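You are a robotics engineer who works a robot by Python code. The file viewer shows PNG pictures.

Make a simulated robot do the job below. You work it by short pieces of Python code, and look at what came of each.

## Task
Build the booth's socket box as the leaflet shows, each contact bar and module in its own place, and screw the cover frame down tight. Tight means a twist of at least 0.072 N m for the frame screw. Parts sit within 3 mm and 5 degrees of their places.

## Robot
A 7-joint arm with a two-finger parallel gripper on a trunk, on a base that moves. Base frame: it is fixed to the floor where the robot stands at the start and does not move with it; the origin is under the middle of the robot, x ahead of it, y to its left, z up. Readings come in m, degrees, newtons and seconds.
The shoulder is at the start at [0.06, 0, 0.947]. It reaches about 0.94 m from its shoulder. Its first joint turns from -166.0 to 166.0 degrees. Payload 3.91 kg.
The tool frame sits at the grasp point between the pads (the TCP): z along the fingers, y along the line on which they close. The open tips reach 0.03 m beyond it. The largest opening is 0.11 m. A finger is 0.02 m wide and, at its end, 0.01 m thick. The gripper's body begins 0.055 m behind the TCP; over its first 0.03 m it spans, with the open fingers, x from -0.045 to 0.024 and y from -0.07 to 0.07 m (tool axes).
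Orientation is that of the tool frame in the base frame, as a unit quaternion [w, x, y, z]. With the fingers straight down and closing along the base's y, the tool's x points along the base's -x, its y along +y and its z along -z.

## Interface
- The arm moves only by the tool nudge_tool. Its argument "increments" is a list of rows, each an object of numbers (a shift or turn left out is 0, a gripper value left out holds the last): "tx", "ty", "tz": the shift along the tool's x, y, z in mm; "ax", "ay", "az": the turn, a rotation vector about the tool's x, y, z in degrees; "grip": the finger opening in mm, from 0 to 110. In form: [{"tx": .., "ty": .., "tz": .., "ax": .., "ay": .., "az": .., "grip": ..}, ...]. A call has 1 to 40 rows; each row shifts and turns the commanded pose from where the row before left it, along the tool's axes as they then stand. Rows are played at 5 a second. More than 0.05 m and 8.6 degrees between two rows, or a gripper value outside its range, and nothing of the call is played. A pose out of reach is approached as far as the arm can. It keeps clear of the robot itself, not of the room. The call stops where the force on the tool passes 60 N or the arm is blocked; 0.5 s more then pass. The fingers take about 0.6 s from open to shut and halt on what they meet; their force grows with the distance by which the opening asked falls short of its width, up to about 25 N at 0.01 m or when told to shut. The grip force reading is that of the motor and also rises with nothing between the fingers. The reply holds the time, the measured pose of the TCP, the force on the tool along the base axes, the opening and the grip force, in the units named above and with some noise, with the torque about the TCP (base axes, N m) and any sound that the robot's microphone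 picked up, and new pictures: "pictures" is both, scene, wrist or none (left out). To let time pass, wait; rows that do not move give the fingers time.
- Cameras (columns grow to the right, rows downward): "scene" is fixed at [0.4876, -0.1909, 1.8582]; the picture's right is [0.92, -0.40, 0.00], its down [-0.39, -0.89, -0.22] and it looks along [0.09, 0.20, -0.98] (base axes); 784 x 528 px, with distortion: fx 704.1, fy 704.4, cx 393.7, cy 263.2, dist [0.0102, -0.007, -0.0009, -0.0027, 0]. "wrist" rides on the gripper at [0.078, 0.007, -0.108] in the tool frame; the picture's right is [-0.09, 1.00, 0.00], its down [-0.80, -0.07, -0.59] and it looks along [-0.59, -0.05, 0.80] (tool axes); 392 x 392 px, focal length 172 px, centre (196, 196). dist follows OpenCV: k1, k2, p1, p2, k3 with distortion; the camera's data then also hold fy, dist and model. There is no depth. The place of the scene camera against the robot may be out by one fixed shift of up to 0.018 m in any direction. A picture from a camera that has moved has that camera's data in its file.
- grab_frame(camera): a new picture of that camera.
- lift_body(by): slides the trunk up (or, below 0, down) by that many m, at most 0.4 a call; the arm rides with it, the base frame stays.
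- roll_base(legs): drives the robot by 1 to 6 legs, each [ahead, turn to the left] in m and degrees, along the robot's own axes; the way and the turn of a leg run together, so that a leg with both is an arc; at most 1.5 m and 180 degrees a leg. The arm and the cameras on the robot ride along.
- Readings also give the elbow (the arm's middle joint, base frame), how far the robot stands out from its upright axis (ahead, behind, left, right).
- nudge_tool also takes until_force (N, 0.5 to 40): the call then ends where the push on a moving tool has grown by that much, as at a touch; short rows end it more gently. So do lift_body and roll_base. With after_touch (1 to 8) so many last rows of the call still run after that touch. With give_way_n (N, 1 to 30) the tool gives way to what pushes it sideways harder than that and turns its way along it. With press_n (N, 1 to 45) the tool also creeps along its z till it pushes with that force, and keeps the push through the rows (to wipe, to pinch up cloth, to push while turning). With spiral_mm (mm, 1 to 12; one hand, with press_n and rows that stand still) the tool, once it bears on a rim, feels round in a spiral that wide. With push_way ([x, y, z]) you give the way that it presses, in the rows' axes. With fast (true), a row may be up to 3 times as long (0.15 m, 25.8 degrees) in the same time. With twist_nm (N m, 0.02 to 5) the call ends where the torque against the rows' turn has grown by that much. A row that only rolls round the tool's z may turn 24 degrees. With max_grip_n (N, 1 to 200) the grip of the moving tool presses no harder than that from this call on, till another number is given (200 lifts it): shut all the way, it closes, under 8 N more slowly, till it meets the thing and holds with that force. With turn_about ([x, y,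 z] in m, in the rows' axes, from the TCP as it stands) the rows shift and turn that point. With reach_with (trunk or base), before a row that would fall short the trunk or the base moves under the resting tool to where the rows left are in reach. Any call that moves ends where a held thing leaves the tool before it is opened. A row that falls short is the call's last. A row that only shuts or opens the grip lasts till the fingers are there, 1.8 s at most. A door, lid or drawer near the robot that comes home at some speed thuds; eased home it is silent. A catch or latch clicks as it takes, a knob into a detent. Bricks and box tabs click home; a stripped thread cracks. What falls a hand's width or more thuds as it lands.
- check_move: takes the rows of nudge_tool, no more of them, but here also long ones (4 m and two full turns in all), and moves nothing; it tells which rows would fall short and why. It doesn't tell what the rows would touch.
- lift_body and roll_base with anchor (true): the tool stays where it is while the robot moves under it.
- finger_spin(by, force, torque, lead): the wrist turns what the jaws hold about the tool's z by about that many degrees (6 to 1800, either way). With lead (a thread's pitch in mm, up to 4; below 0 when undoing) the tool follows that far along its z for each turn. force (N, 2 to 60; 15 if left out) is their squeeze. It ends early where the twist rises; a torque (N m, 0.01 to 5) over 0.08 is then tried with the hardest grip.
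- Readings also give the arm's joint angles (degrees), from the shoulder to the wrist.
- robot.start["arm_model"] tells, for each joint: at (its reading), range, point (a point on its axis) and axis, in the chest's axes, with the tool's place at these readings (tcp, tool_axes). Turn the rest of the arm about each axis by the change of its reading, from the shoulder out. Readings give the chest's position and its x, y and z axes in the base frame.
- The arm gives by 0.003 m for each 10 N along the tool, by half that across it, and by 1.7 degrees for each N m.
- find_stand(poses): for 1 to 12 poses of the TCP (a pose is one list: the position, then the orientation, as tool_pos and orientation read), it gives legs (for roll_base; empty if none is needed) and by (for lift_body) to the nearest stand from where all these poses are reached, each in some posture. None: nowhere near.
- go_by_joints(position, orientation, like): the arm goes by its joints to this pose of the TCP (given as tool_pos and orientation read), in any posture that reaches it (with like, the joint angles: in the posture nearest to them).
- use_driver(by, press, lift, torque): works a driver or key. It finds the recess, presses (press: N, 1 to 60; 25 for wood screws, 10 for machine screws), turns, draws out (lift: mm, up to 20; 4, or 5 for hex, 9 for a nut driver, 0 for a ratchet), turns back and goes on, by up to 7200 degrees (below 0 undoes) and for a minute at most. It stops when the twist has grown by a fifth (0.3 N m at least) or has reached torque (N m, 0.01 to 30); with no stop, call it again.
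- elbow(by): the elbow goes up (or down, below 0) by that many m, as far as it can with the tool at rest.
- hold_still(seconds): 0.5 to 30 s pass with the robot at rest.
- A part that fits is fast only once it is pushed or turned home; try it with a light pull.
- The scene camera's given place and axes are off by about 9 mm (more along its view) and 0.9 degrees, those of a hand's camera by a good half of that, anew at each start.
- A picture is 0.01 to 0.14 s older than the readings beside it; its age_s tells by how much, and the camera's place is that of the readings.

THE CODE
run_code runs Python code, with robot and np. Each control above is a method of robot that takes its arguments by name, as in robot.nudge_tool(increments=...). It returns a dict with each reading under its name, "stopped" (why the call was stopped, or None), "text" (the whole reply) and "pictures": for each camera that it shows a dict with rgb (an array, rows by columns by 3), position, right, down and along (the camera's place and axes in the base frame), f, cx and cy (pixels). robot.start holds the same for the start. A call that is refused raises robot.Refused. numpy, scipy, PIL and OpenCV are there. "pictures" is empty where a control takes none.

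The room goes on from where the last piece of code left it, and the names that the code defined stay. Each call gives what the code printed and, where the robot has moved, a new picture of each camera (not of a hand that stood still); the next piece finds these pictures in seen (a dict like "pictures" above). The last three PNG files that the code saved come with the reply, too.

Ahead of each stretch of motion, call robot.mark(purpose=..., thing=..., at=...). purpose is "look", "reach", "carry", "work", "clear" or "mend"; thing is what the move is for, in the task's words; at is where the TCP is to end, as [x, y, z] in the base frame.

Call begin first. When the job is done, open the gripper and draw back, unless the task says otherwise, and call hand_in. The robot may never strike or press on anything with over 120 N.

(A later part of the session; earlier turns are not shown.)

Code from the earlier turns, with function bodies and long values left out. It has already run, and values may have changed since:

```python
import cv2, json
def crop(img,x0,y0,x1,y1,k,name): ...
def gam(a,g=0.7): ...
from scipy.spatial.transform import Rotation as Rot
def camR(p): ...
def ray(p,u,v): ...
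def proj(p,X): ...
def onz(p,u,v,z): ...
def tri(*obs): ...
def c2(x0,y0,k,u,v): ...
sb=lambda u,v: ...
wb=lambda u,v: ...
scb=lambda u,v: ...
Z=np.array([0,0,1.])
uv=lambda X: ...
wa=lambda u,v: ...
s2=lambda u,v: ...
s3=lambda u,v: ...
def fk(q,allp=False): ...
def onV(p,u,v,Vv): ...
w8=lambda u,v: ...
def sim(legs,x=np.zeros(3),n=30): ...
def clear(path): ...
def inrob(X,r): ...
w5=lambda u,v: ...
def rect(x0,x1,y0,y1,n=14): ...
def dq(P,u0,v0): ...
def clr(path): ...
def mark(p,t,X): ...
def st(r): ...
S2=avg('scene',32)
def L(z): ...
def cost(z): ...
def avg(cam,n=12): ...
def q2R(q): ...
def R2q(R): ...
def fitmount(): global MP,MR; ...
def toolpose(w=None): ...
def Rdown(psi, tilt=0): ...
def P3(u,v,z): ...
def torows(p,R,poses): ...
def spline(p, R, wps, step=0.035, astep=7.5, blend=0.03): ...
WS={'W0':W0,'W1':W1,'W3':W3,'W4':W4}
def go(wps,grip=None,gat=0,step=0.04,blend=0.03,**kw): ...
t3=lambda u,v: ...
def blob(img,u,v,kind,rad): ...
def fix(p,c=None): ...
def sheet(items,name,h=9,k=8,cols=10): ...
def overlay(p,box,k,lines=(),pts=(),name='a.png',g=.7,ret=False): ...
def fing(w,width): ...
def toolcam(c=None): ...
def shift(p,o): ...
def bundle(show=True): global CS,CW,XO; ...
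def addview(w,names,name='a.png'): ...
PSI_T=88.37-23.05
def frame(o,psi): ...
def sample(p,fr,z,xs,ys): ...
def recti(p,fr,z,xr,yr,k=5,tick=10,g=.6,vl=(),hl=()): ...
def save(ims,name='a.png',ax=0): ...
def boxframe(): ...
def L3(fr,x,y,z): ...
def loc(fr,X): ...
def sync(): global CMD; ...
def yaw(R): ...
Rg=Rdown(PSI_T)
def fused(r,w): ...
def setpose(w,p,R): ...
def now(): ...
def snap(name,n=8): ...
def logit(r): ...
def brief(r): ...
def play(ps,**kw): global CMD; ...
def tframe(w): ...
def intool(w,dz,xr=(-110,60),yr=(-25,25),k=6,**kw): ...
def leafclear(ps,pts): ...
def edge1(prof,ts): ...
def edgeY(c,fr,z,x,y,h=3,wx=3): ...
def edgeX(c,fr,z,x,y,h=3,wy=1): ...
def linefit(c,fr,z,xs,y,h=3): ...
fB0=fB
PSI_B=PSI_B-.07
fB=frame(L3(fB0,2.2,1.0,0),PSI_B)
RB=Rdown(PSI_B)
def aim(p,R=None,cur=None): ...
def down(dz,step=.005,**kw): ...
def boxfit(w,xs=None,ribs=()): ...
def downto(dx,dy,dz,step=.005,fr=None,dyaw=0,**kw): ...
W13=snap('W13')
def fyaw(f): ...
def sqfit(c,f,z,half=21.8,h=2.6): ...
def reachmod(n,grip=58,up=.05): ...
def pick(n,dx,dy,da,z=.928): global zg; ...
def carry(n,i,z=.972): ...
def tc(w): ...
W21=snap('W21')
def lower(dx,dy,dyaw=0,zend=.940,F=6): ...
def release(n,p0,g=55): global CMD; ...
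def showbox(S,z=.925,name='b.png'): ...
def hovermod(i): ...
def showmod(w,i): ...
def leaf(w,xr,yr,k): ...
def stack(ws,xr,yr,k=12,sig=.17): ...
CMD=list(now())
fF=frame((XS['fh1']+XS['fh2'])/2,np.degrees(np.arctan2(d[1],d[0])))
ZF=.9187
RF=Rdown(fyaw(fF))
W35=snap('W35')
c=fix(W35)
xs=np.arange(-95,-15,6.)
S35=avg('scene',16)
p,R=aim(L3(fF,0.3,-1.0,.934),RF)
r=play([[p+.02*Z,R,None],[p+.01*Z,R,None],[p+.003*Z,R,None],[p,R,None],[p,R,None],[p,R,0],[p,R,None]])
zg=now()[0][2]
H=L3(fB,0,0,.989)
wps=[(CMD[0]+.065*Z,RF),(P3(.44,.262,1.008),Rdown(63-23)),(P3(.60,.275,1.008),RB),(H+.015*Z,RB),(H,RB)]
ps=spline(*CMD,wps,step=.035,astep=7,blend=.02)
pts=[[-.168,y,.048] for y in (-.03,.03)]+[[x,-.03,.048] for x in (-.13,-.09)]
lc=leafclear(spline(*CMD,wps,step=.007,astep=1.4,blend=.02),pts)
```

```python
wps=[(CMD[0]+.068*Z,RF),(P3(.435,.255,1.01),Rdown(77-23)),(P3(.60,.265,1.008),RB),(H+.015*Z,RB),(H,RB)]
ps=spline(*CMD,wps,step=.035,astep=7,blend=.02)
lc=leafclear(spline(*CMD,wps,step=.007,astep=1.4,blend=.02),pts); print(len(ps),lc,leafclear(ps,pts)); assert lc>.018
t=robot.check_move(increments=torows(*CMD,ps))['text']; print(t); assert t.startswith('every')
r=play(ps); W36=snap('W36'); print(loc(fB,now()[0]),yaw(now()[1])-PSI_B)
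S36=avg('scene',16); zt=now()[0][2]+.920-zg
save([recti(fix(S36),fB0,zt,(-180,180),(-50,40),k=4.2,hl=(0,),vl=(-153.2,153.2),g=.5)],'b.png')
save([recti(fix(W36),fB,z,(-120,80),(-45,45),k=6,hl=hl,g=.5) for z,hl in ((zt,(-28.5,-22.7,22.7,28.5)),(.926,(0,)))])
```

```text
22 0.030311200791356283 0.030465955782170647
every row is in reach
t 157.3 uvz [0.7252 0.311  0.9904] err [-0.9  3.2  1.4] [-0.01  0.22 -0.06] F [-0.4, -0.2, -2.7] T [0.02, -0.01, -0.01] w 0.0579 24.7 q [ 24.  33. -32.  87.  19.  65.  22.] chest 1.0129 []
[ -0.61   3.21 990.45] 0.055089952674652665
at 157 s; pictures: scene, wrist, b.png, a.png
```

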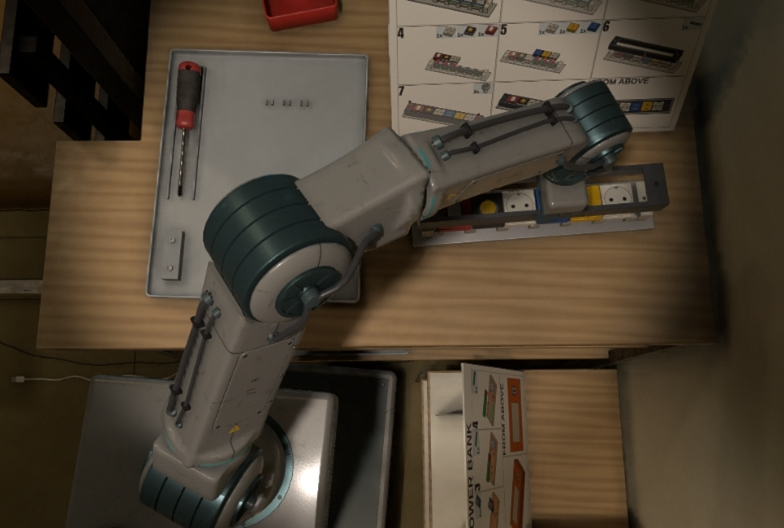

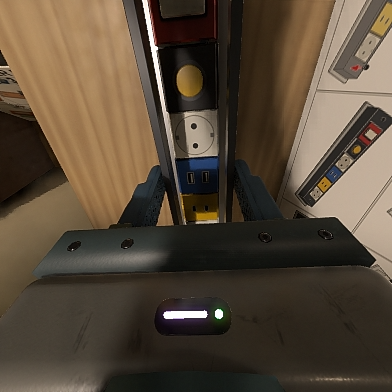

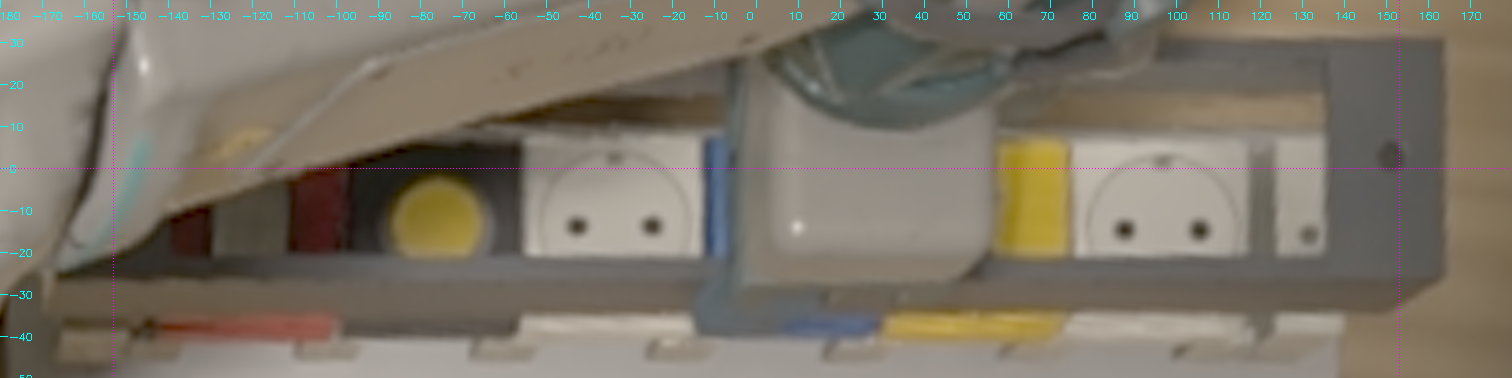

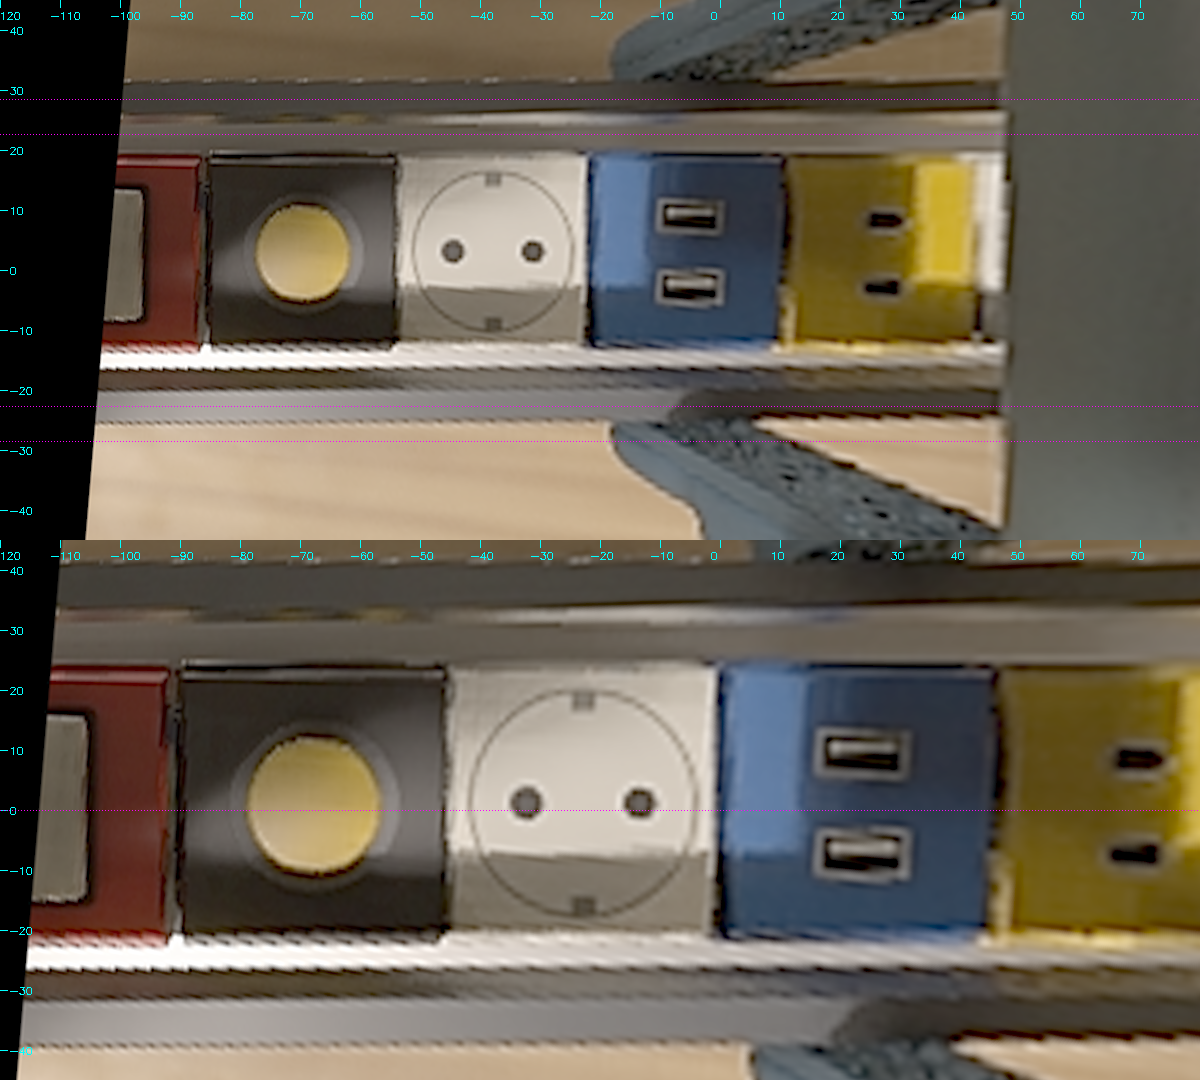

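```python
def framefit(w,S):
    zt=now()[0][2]+.920-zg; c=fix(w); cs=fix(S)
    xs=np.r_[np.arange(-92,-20,6.),np.arange(20,44,5.)]
    y0=loc(fB,now()[0])[1]
    print('wrist',xs.mean(),[linefit(c,fB,zt,xs,y0+y,2) for y in (28.4,-28.4)])
    print('tool',loc(fB,now()[0]),'yaw',yaw(now()[1])-PSI_B,'zaxis',np.degrees(now()[1][:,2]@np.array([fB[1],fB[2]]).T))
    for x in (-32.6,-13.6):
        X=L3(fB,x,.7,.926); print('hole',loc(fB,onz(c,*blob(c['rgb'],*proj(c,X)[0],'d',3),.926)))
    print('scene low',[round(edgeY(cs,fB0,zt,x,y0-23.5,2.5),2) for x in (-120,-75,-45,-35,-22,66,85,100,110)])
    print('scene up',[round(edgeY(cs,fB0,zt,x,y0+27.5,2.5),2) for x in (110,125,140,155)],'xend',[round(edgeX(cs,fB0,zt,164.5,y,3,2),2) for y in (-15,0,15)],'xwin',[round(edgeX(cs,fB0,zt,136.5,y,3,2),2) for y in (-8,0)])
framefit(W36,S36)
cs=fix(S2)
print('tray low',[round(edgeY(cs,fF,.9203,x,-23,2.5),2) for x in (-120,-75,-22,66,110)],'up',[round(edgeY(cs,fF,.9203,x,28,2.5),2) for x in (-150,110,140,155)],'xend',[round(edgeX(cs,fF,.9203,165.5,y,3,2),2) for y in (-15,0,15)])
save([recti(fix(S36),fB0,zt,(-185,-115),(-50,40),k=8,vl=(-165.7,),g=.4),recti(fix(S36),fB0,zt,(110,180),(-50,40),k=8,vl=(153.2,165.7),hl=(0,),g=.4)],ax=1)
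```

```text
wrist -32.8235294117647 [array([31.5925,  0.1039,  0.1263]), array([-25.3554,   0.3929,   0.0223])]
tool [ -0.61   3.21 990.45] yaw 0.055089952674652665 zaxis [-0.2177  0.0077]
hole [-32.34   1.2  926.  ]
hole [-13.48   1.17 926.  ]
scene low [np.float64(-20.75), np.float64(-20.93), np.float64(-20.91), np.float64(-20.72), np.float64(-20.73), np.float64(-20.82), np.float64(-20.67), np.float64(-20.46), np.float64(-20.74)]
scene up [np.float64(31.12), np.float64(31.06), np.float64(31.26), np.float64(31.44)] xend [np.float64(164.18), np.float64(164.14), np.float64(164.31)] xwin [np.float64(135.06), np.float64(135.17)]
tray low [np.float64(-23.31), np.float64(-22.99), np.float64(-23.0), np.float64(-23.21), np.float64(-22.95)] up [np.float64(28.7), np.float64(28.88), np.float64(28.28), np.float64(28.61)] xend [np.float64(165.96), np.float64(165.72), np.float64(165.34)]
at 157 s; pictures: a.png
```

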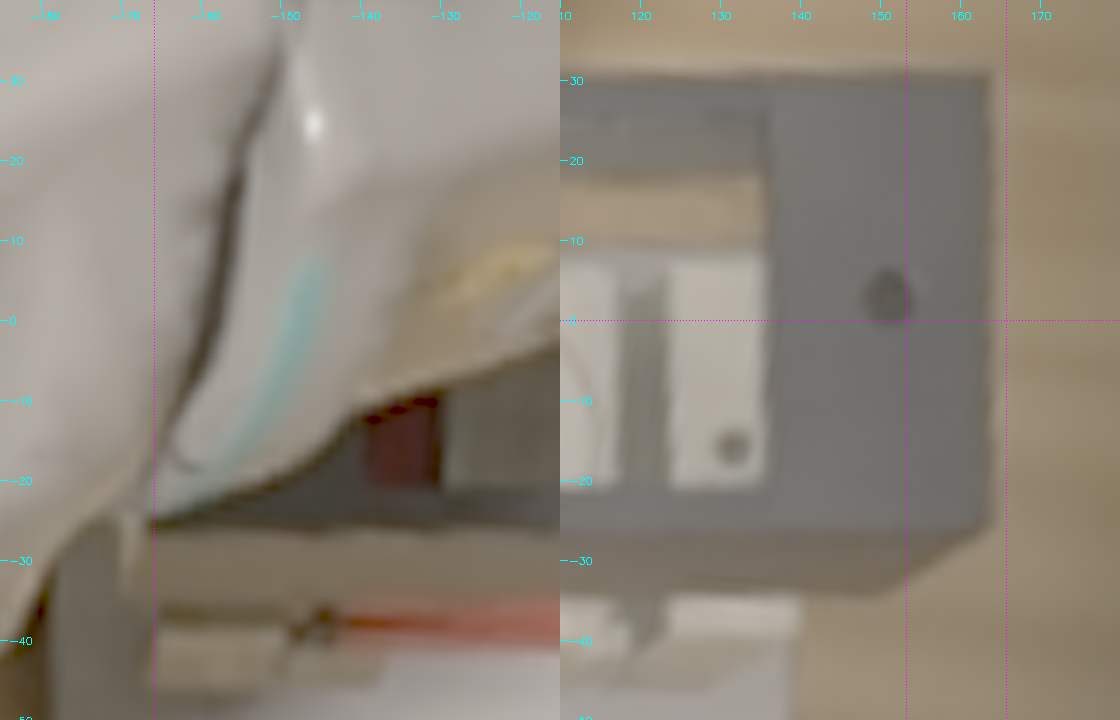

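```python
p=CMD[0]+(1.2*fB[1]-2.2*fB[2])/1000-.0145*Z
R=Rot.from_euler('z',-.15,degrees=True).as_matrix()@Rot.from_rotvec(-.22*fB[2],degrees=True).as_matrix()@CMD[1]
r=play([[p+.009*Z,R,None],[p+.003*Z,R,None],[p,R,None]])
W37=snap('W37'); S37=avg('scene',16); framefit(W37,S37)
```

```text
t 158.4 uvz [0.7268 0.3084 0.9751] err [-0.6  2.7  0.6] [ 0.1  -0.06  0.3 ] F [-0.4, -0.9, -2.4] T [-0.03, 0.01, -0.01] w 0.0579 24.8 q [ 24.  34. -32.  89.  19.  62.  22.] chest 1.0129 []
wrist -32.8235294117647 [array([29.0692, -0.265 ,  0.0902]), array([-27.7239,  -0.2506,   0.014 ])]
tool [  0.83   0.52 975.11] yaw -0.45146108257286954 zaxis [ 0.2784 -0.1022]
hole [-32.28   0.6  926.  ]
hole [-13.32   0.5  926.  ]
scene low [np.float64(-22.04), np.float64(-21.51), np.float64(-22.74), np.float64(-22.91), np.float64(-22.76), np.float64(-23.26), np.float64(-23.61), np.float64(-23.68), np.float64(-23.6)]
scene up [np.float64(28.29), np.float64(28.22), np.float64(28.04), np.float64(27.8)] xend [np.float64(166.14), np.float64(166.29), np.float64(166.15)] xwin [np.float64(137.09), np.float64(137.3)]
at 158 s; pictures: scene, wrist
```

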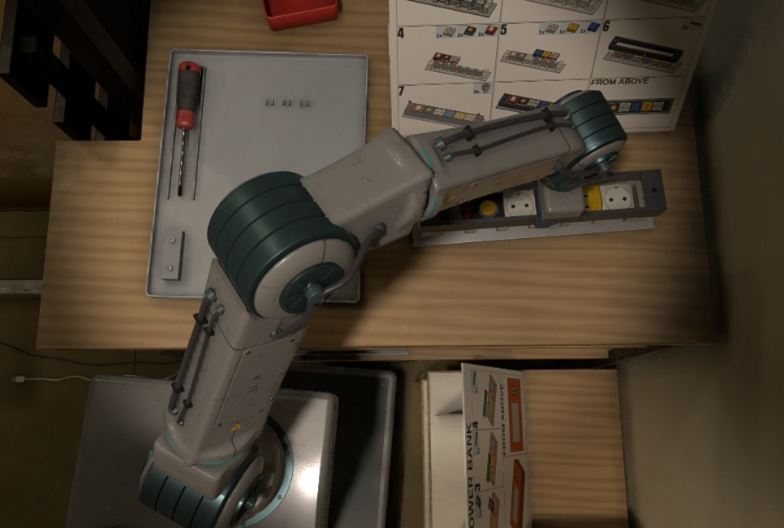

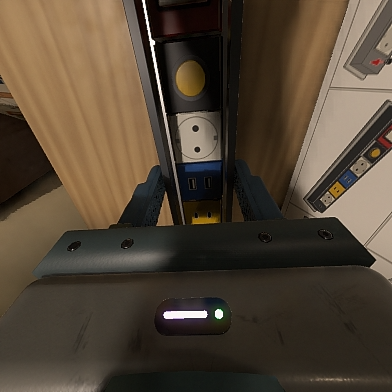

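```python
CMD[1]=CMD[1]
p=CMD[0]+(-.1*fB[1]-.2*fB[2])/1000
R=Rot.from_euler('z',.15,degrees=True).as_matrix()@Rot.from_rotvec(.1*fB[2],degrees=True).as_matrix()@CMD[1]
r=play([[p-Z*d,R,None] for d in np.r_[.001,np.arange(.004,.043,.004)]],until_force=8); print(loc(fB,now()[0]))
W38=snap('W38'); S38=avg('scene',16); framefit(W38,S38); zt=now()[0][2]+.920-zg; print(zt)
save([recti(fix(S38),fB0,zt,(-180,180),(-50,40),k=4.2,hl=(0,),vl=(-153.2,153.2),g=.5)],'b.png')
save([recti(fix(W38),fB,zt,(-120,80),(-45,45),k=6,hl=(-28.5,-22.7,22.7,28.5),g=.5)])
```

```text
t 159.9 uvz [0.7269 0.3066 0.9674] err [0. 0. 0.] [0. 0. 0.] F [-0.6, -0.5, -1.7] T [-0.03, 0.03, 0.05] w 0.0579 24.5 q [ 24.  34. -31.  90.  20.  61.  21.] chest 1.0129 ["stopped in row 5: the force on the tool changed by as much as was asked; the commanded pose now lies on the row's line, as far along as the tool got"]
[  0.79  -1.33 967.42]
wrist -32.8235294117647 [array([27.1855, -0.037 ,  0.1041]), array([-29.5978,  -0.0382,   0.0243])]
tool [  0.79  -1.33 967.42] yaw -0.23645672929470507 zaxis [0.2291 0.1662]
hole [-32.77   0.24 926.  ]
hole [-13.99   0.28 926.  ]
scene low [np.float64(-24.38), np.float64(-24.37), np.float64(-24.36), np.float64(-24.43), np.float64(-24.48), np.float64(-24.5), np.float64(-24.5), np.float64(-24.23), np.float64(-24.51)]
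scene up [np.float64(27.48), np.float64(27.29), np.float64(27.22), np.float64(27.32)] xend [np.float64(166.7), np.float64(166.55), np.float64(166.73)] xwin [np.float64(138.01), np.float64(137.87)]
0.9530789740154624
at 160 s; pictures: scene, wrist, b.png, a.png
```

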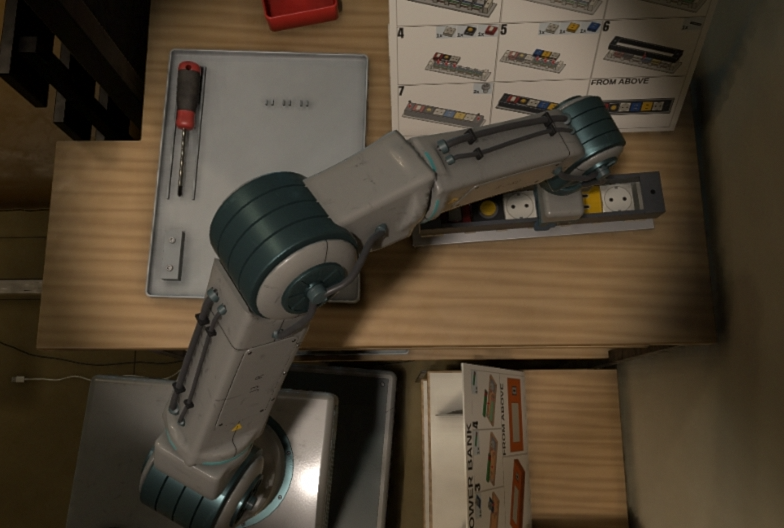

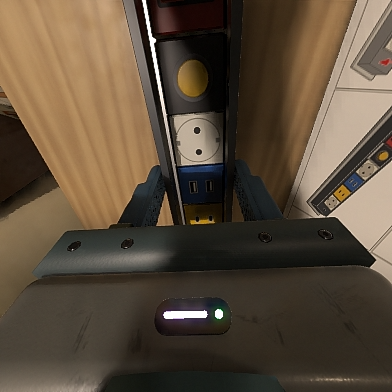

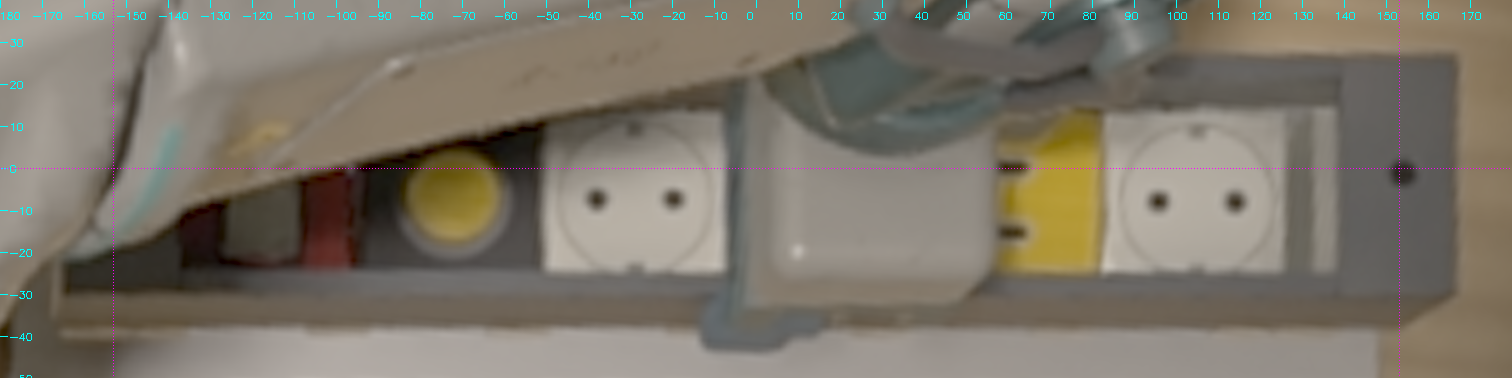

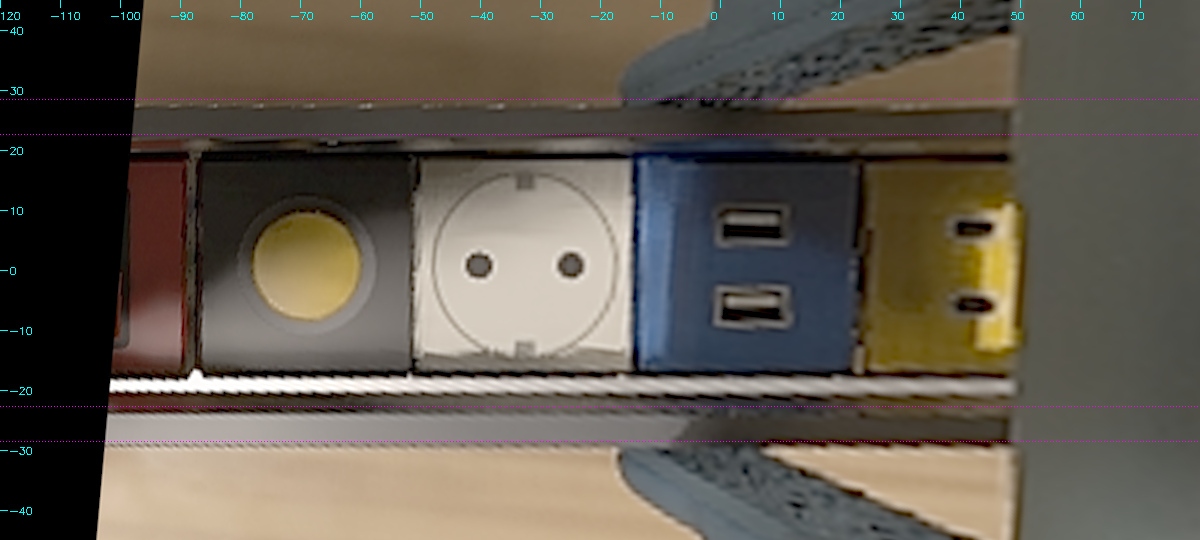

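```python
p=CMD[0]+(-.6*fB[1]+1.4*fB[2])/1000; R=CMD[1]
r=play([[p+.001*Z,R,None],[p+.0005*Z,R,None]])
W39=snap('W39'); S39=avg('scene',16); framefit(W39,S39)
```

```text
t 160.4 uvz [0.7259 0.308  0.9696] err [-0.3  0.1  1.7] [-0.04  0.49 -0.05] F [0.2, 0.5, -1.7] T [-0.01, 0.01, -0.01] w 0.0579 24.8 q [ 24.  34. -31.  89.  20.  62.  21.] chest 1.0129 []
wrist -32.8235294117647 [array([28.6954, -0.1257,  0.1242]), array([-28.1937,   0.1484,   0.0207])]
tool [ -0.14   0.16 969.6 ] yaw -0.18344936259426703 zaxis [-0.26    0.2122]
hole [-32.59   0.49 926.  ]
hole [-13.69   0.52 926.  ]
scene low [np.float64(-23.25), np.float64(-23.57), np.float64(-23.41), np.float64(-23.32), np.float64(-23.51), np.float64(-23.58), np.float64(-23.68), np.float64(-23.67), np.float64(-23.9)]
scene up [np.float64(28.33), np.float64(28.29), np.float64(27.97), np.float64(27.86)] xend [np.float64(164.81), np.float64(165.06), np.float64(165.31)] xwin [np.float64(135.83), np.float64(135.86)]
at 160 s; pictures: scene, wrist
```

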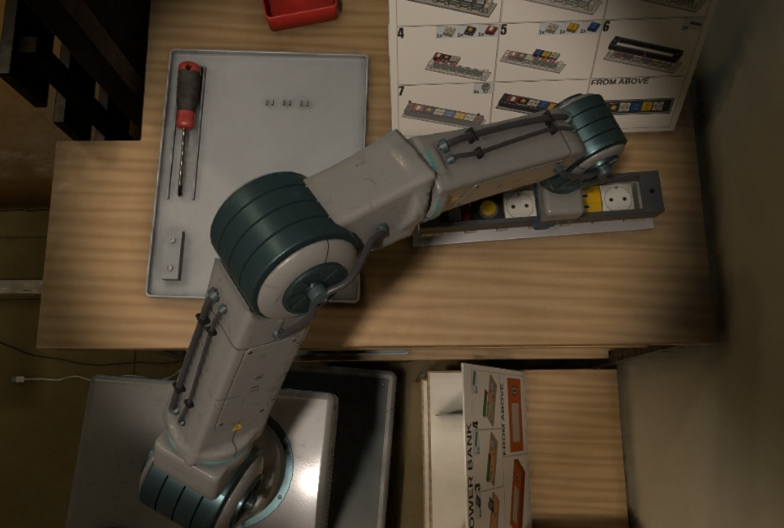

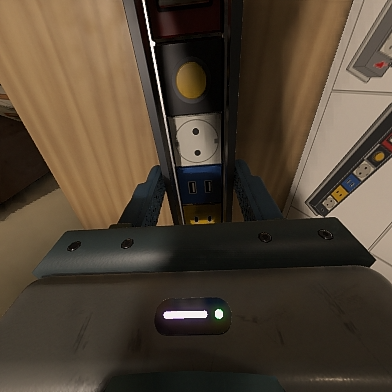

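```python
p=CMD[0]+(.3*fB[2])/1000; R=CMD[1]
r=play([[p-Z*d,R,None] for d in np.r_[.002,np.arange(.005,.040,.004)]],until_force=9); print(loc(fB,now()[0]))
W40=snap('W40'); S40=avg('scene',16); framefit(W40,S40); zt=now()[0][2]+.920-zg; print(zt)
save([recti(fix(S40),fB0,zt,(-180,180),(-50,40),k=4.2,hl=(0,),vl=(-153.2,153.2),g=.5)],'b.png')
save([recti(fix(W40),fB,zt,(-120,80),(-45,45),k=6,hl=(-28.5,-22.7,22.7,28.5),g=.5)])
```

```text
t 163.1 uvz [0.7255 0.3077 0.9395] err [0. 0. 0.] [0. 0. 0.] F [-0.8, -0.9, -2.6] T [-0.04, -0.03, 0.0] w 0.0579 24.1 q [ 24.  36. -30.  91.  21.  58.  20.] chest 1.0128 ["stopped in row 10: the force on the tool changed by as much as was asked; the commanded pose now lies on the row's line, as far along as the tool got"]
[ -0.54  -0.09 939.55]
wrist -32.8235294117647 [array([28.5061, -0.1553,  0.0294]), array([-28.5194,   0.0549,   0.0354])]
tool [ -0.54  -0.09 939.55] yaw -0.20379658300135972 zaxis [-0.1026 -0.0526]
hole [-32.91   0.18 926.  ]
hole [-14.     0.09 926.  ]
scene low [np.float64(-23.11), np.float64(-23.25), np.float64(-22.08), np.float64(-22.35), np.float64(-22.16), np.float64(-22.22), np.float64(-22.21), np.float64(-22.45), np.float64(-22.54)]
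scene up [np.float64(28.5), np.float64(28.07), np.float64(28.01), np.float64(27.92)] xend [np.float64(165.19), np.float64(165.18), np.float64(165.47)] xwin [np.float64(136.45), np.float64(136.43)]
0.9252026248982717
at 163 s; pictures: scene, wrist, b.png, a.png
```

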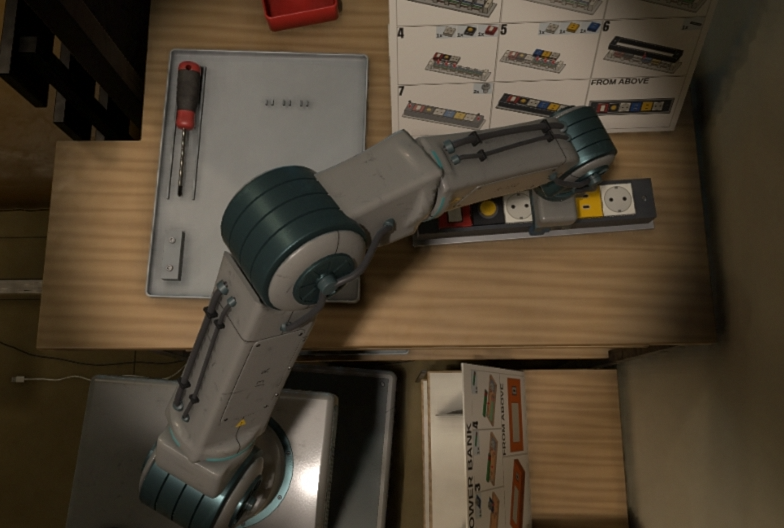

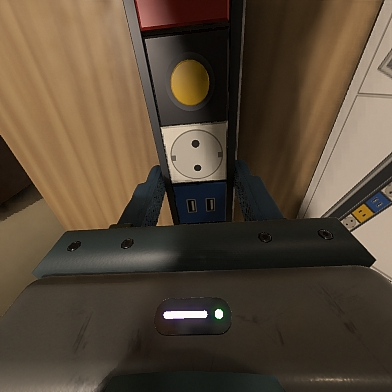

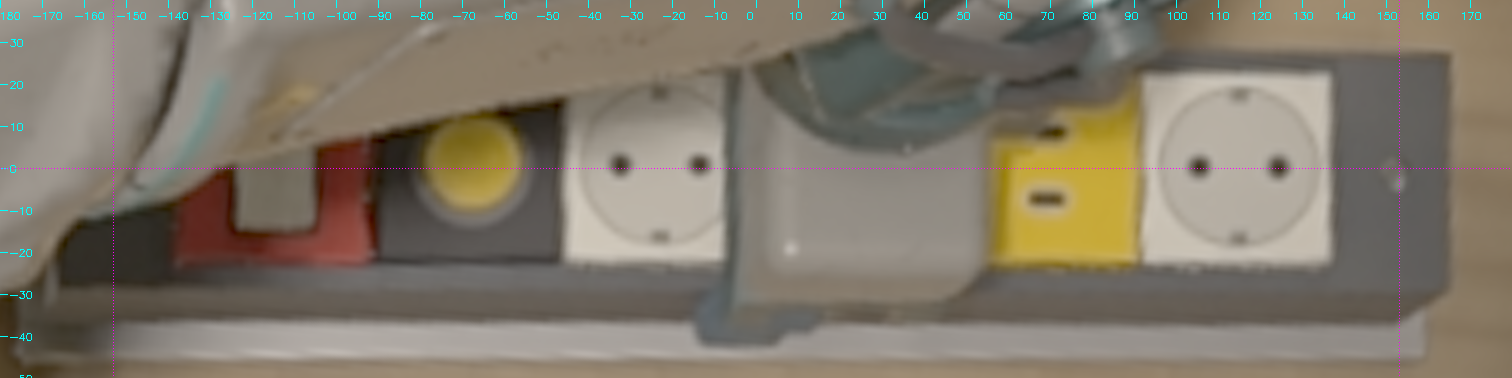

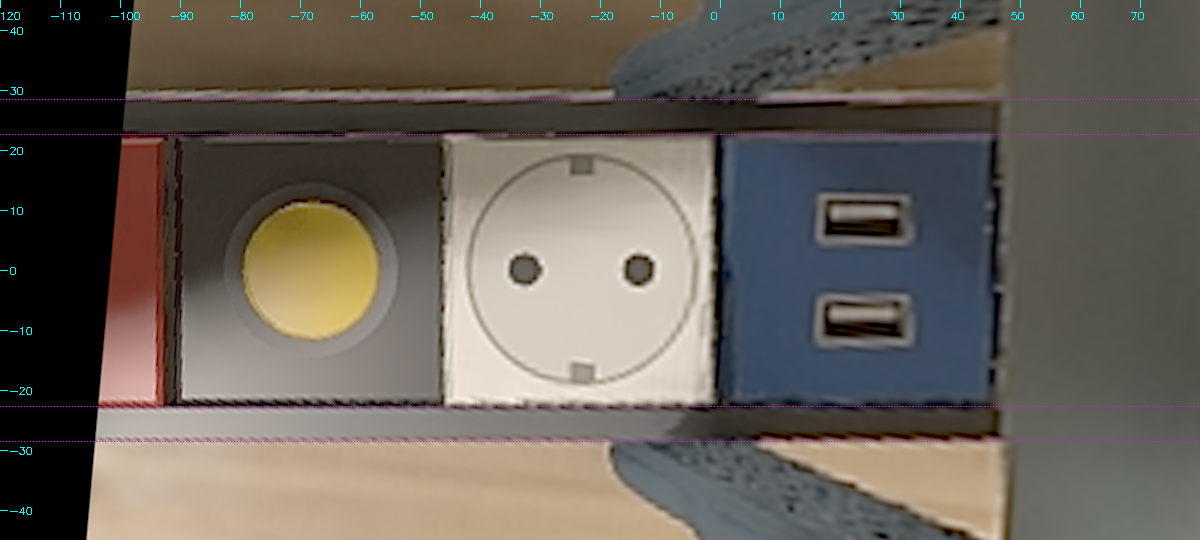

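```python
fS=frame(P3(.222,.24,0),PSI_T)
views=[WS['Wblue'],WS['Wred'],W13,S2]
for w in views: print(loc(fS,fix(w)['position']))
save([np.concatenate([recti(fix(w),fS,.905,(-45,45),(-25,25),k=8,g=.6) for w in ws],1) for ws in (views[:2],views[2:])])
def cr(w,x0,y0,x1,y1,k): return np.clip(cv2.resize(gam(w['rgb'],.6)[y0:y1,x0:x1].astype(np.float32),None,fx=k,fy=k,interpolation=cv2.INTER_CUBIC),0,255).astype(np.uint8)
save([cr(WS['Wblue'],245,50,315,160,7),cr(WS['Wred'],250,0,320,110,7),cr(W13,322,0,392,110,7)],'b.png',1)
save([cr(W21,345,190,392,240,14)],'c.png')
```

```text
[ -30.9   -56.09 1059.12]
[  26.38  -58.1  1063.32]
[  31.39 -109.04 1044.23]
[-216.13 -308.74 1864.19]
at 163 s; pictures: a.png, b.png, c.png
```

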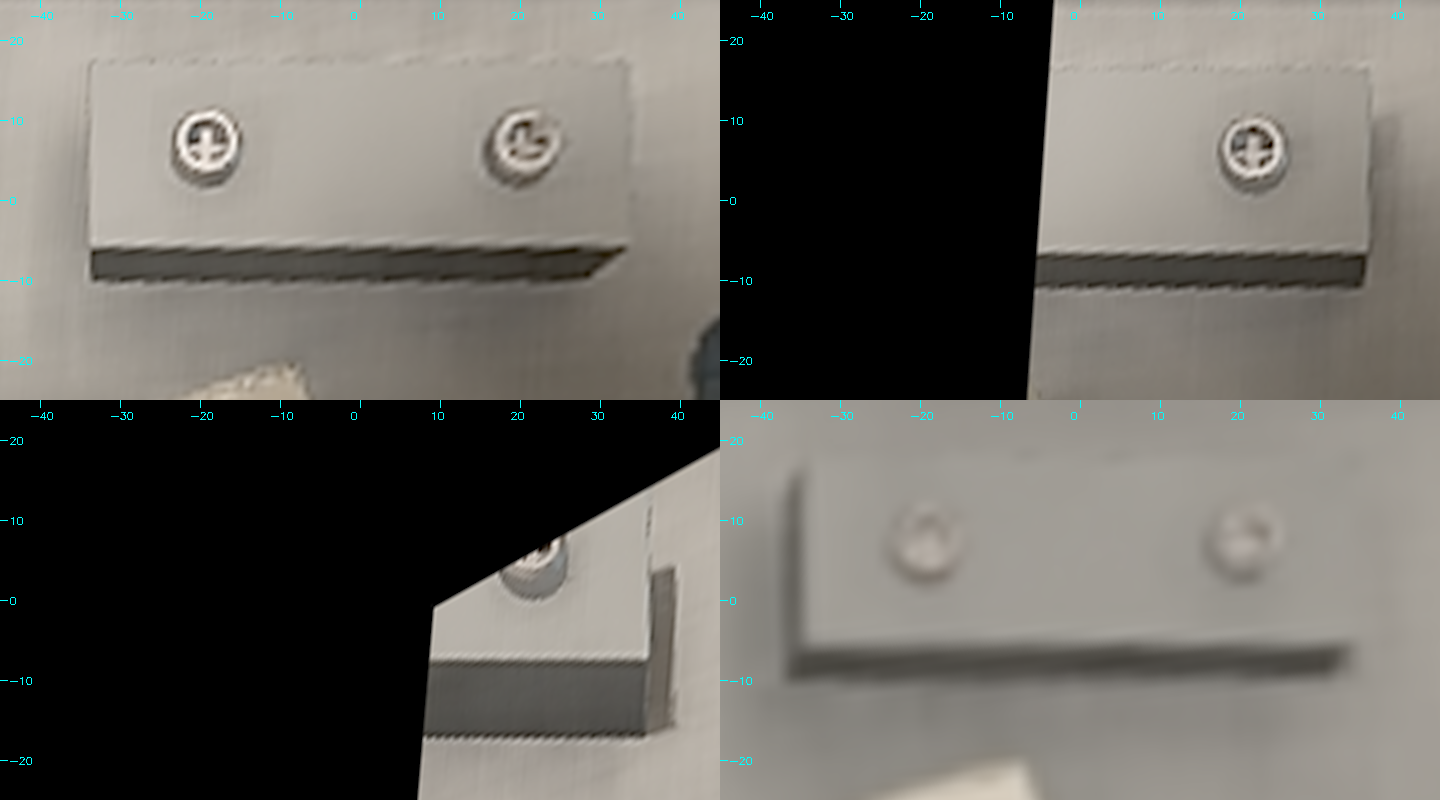

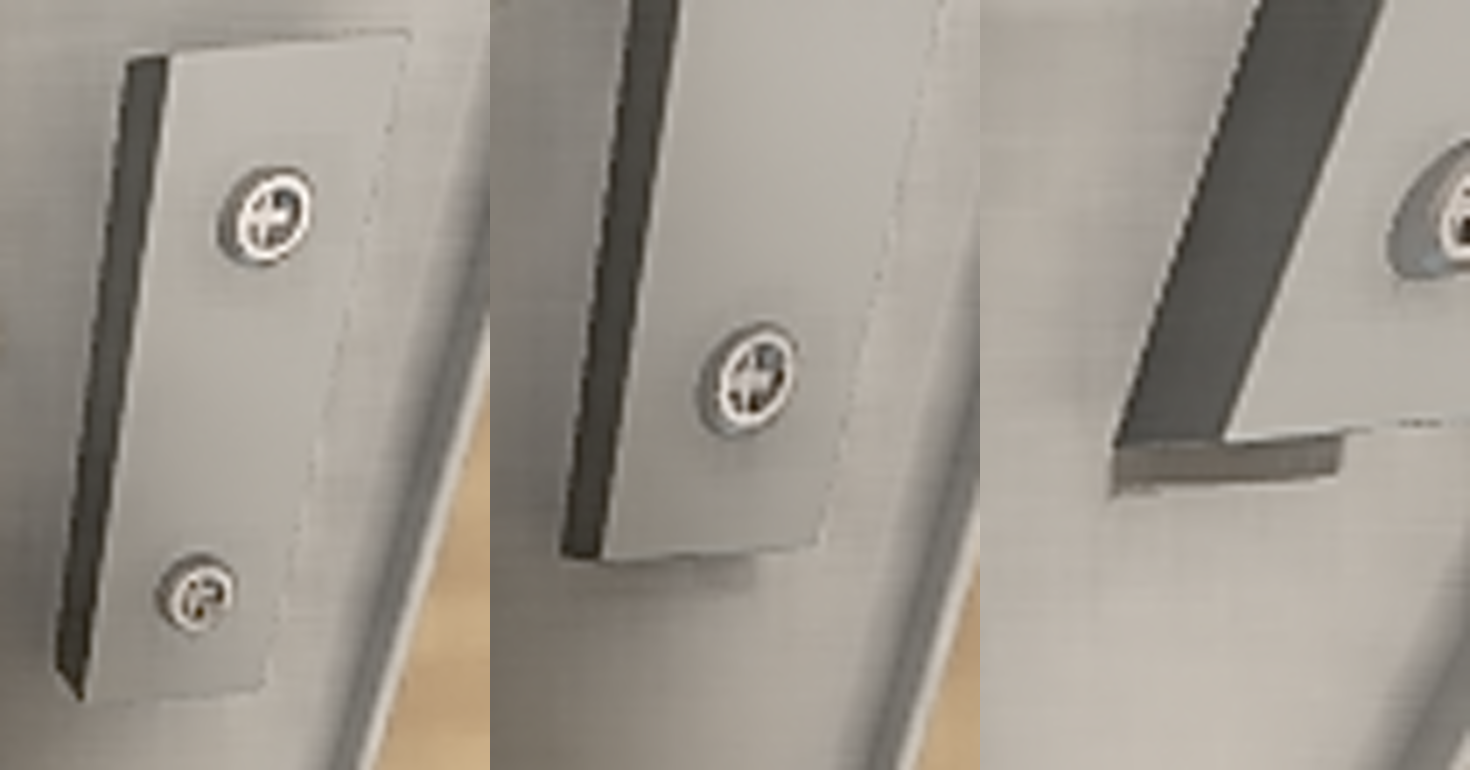

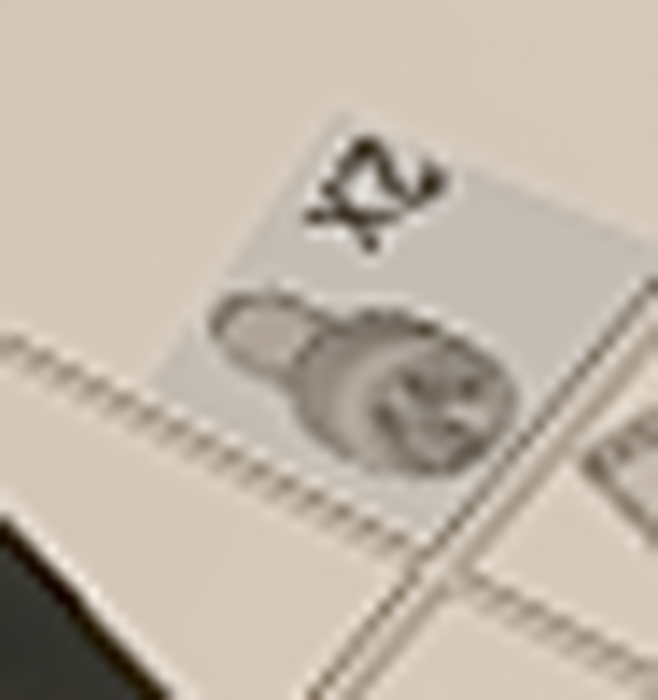

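```python
mark('work','cover frame',CMD[0]); p0=CMD[0].copy()
r=play([[p0-.003*Z,CMD[1],None],[p0-.006*Z,CMD[1],None]]); print(loc(fB,now()[0]))
mark('clear','cover frame',p0+.05*Z)
r=play([[p0-.0005*Z,CMD[1],None],[p0-.0005*Z,CMD[1],66]]); CMD=list(now())
SB=frame(L3(fS,21.2,7.0,0),PSI_T); SA=frame(L3(fS,-19.0,7.0,0),PSI_T); ZS=.9043
def reachscrew(f,up=.045,gat=5):
    mark('reach','frame screw',L3(f,0,0,.931))
    ps=spline(*CMD,[(CMD[0]+up*Z,CMD[1]),(L3(f,0,0,.985),Rg),(L3(f,0,0,.948),Rg)],step=.04,blend=.025); ps[gat][2]=16
    ps+= [[L3(f,0,0,z),Rg,None] for z in (.945,.943,.942)]
    t=robot.check_move(increments=torows(*CMD,ps))['text']; assert t.startswith('every'),t
    r=play(ps); w=snap('Ws'); print(loc(f,now()[0]))
    save([recti(fix(w),f,ZS,(-25,25),(-20,20),k=20,tick=2,hl=(0,),vl=(0,),g=.45)])
reachscrew(SB)
S41=avg('scene',24)
save([recti(fix(S41),fB0,.9252,(-180,180),(-50,40),k=4.2,hl=(0,),vl=(-153.2,153.2),g=.5)],'b.png')
```

```text
t 163.6 uvz [0.7254 0.3075 0.9394] err [-0.1 -0.2  5.9] [-0.03 -0.01  0.01] F [-1.5, 0.1, 11.4] T [-0.04, 0.26, -0.17] w 0.0579 25.1 q [ 25.  37. -30.  91.  21.  58.  20.] chest 1.0129 []
[ -0.62  -0.27 939.44]
t 164.4 uvz [0.7261 0.3074 0.9391] err [ 0.6 -0.3  0. ] [-0.06 -0.04  0.  ] F [-1.1, -0.7, -0.6] T [-0.02, -0.01, 0.03] w 0.0655 0.0 q [ 25.  36. -30.  91.  21.  58.  20.] chest 1.0115 []
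t 168.8 uvz [0.2145 0.2617 0.942 ] err [-1.1  0.3 -0. ] [ 0.16 -0.23  0.14] F [0.1, 0.9, 0.3] T [-0.02, -0.02, -0.04] w 0.0163 0.0 q [-20.   4.   1. 135.  -0.  40.  19.] chest 1.0115 []
[  0.26   1.08 941.97]
at 169 s; pictures: scene, wrist, a.png, b.png
```

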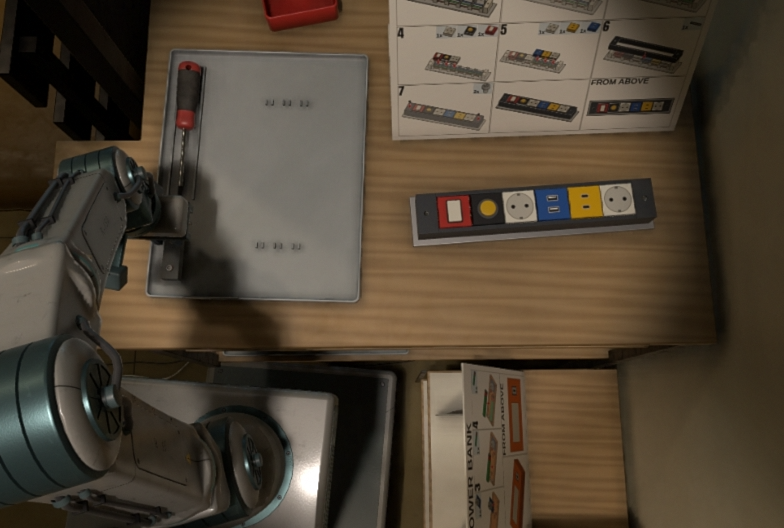

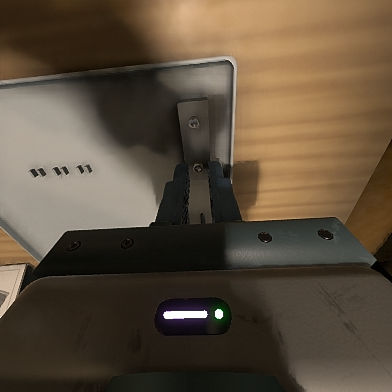

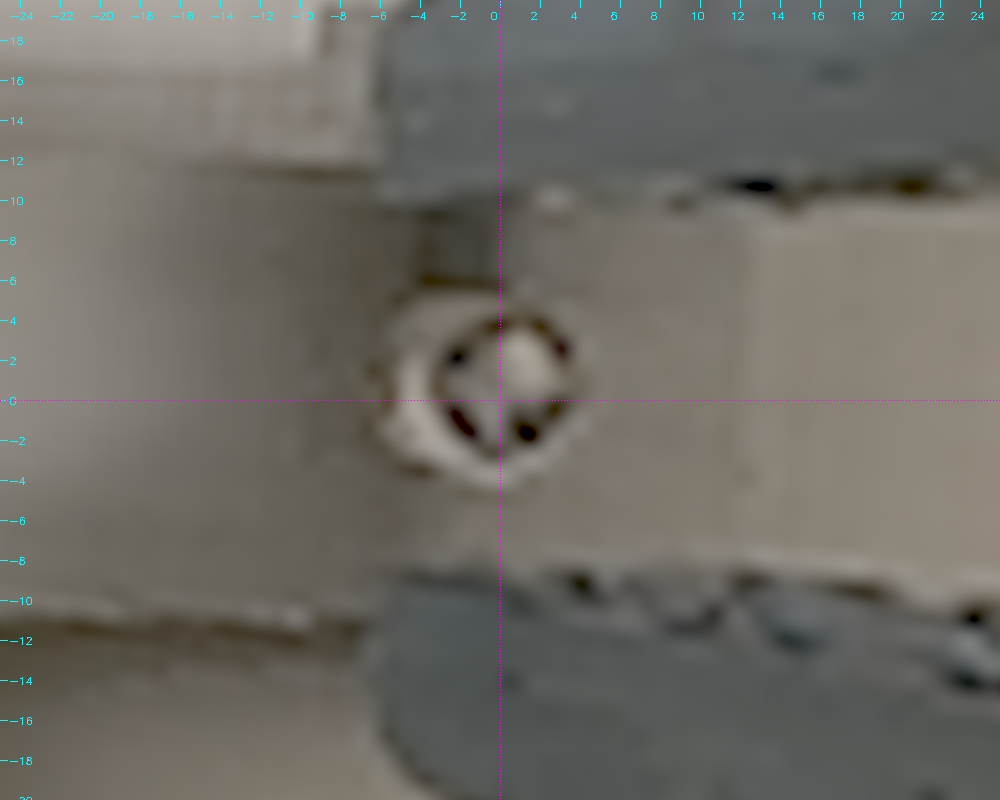

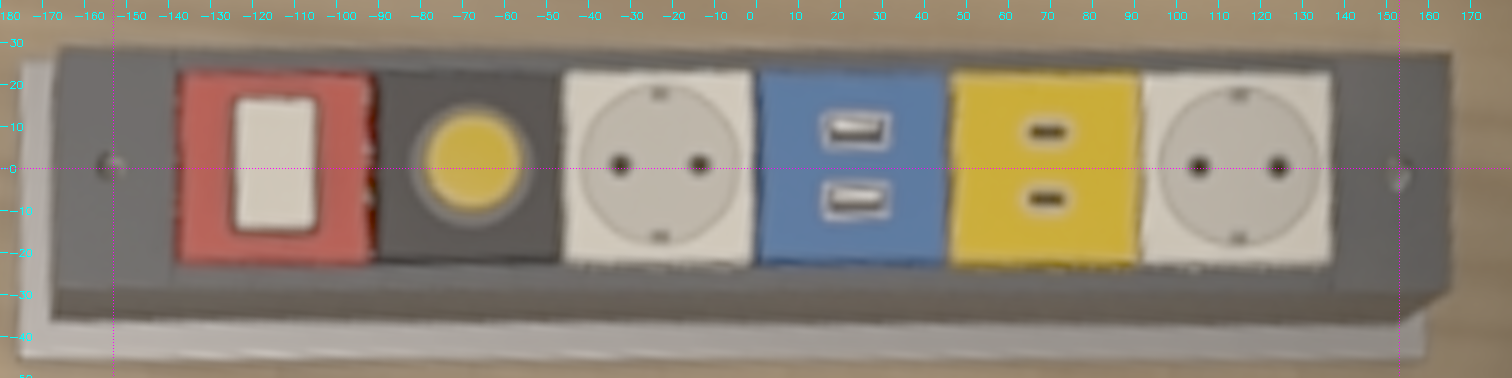

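```python
w=WS['Ws']
save([recti(fix(w),SB,ZS,(-62,22),(-16,16),k=16,tick=2,hl=(0,),vl=(0,-40),g=.45)])
print(loc(SB,fix(w)['position']))
```

```text
[ -73.9     6.24 1047.21]
at 169 s; pictures: a.png
```

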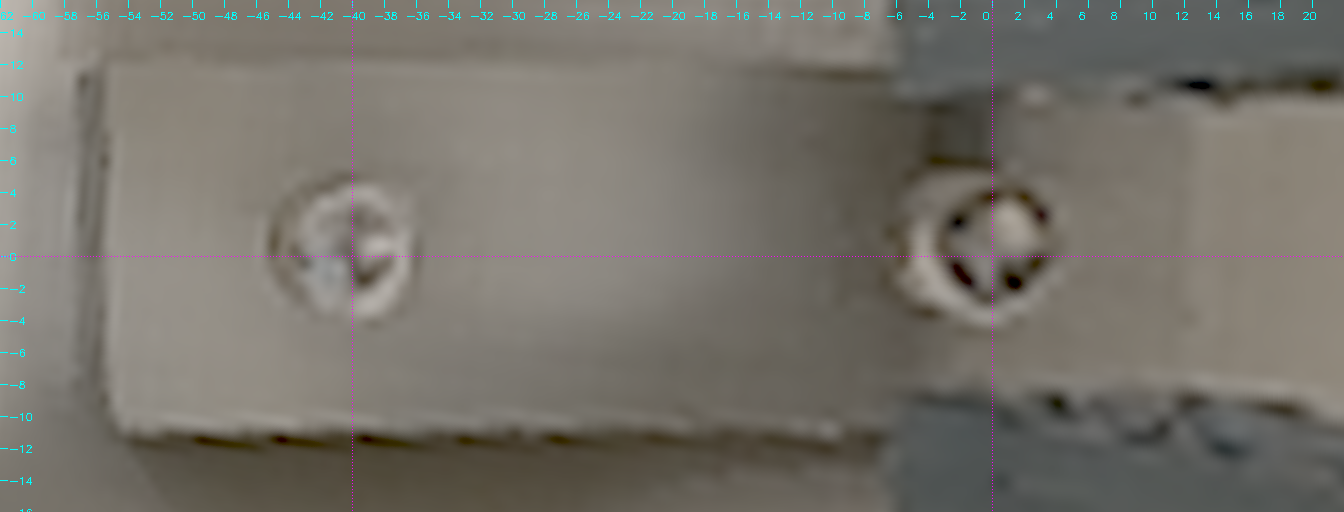

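```python
p=CMD[0]+(.4*SB[1]-.3*SB[2])/1000; R=CMD[1]
r=play([[p-Z*d,R,None] for d in (.004,.007,.009,.0105,.012,.0135,.015,.016)],until_force=3); print(loc(SB,now()[0])); ztouch=now()[0][2]
w=snap('Ws2')
save([recti(fix(w),SB,ZS,(-62,22),(-16,16),k=16,tick=2,hl=(0,),vl=(0,-40),g=.45)])
```

```text
t 170.7 uvz [0.2154 0.2619 0.9301] err [0. 0. 0.] [0. 0. 0.] F [0.0, -0.2, 1.2] T [0.0, -0.01, -0.02] w 0.0163 0.1 q [-20.   6.   1. 136.  -0.  38.  19.] chest 1.0115 ["stopped in row 7: the force on the tool changed by as much as was asked; the commanded pose now lies on the row's line, as far along as the tool got"]
[  0.53   0.26 930.05]
at 171 s; pictures: scene, wrist, a.png
```

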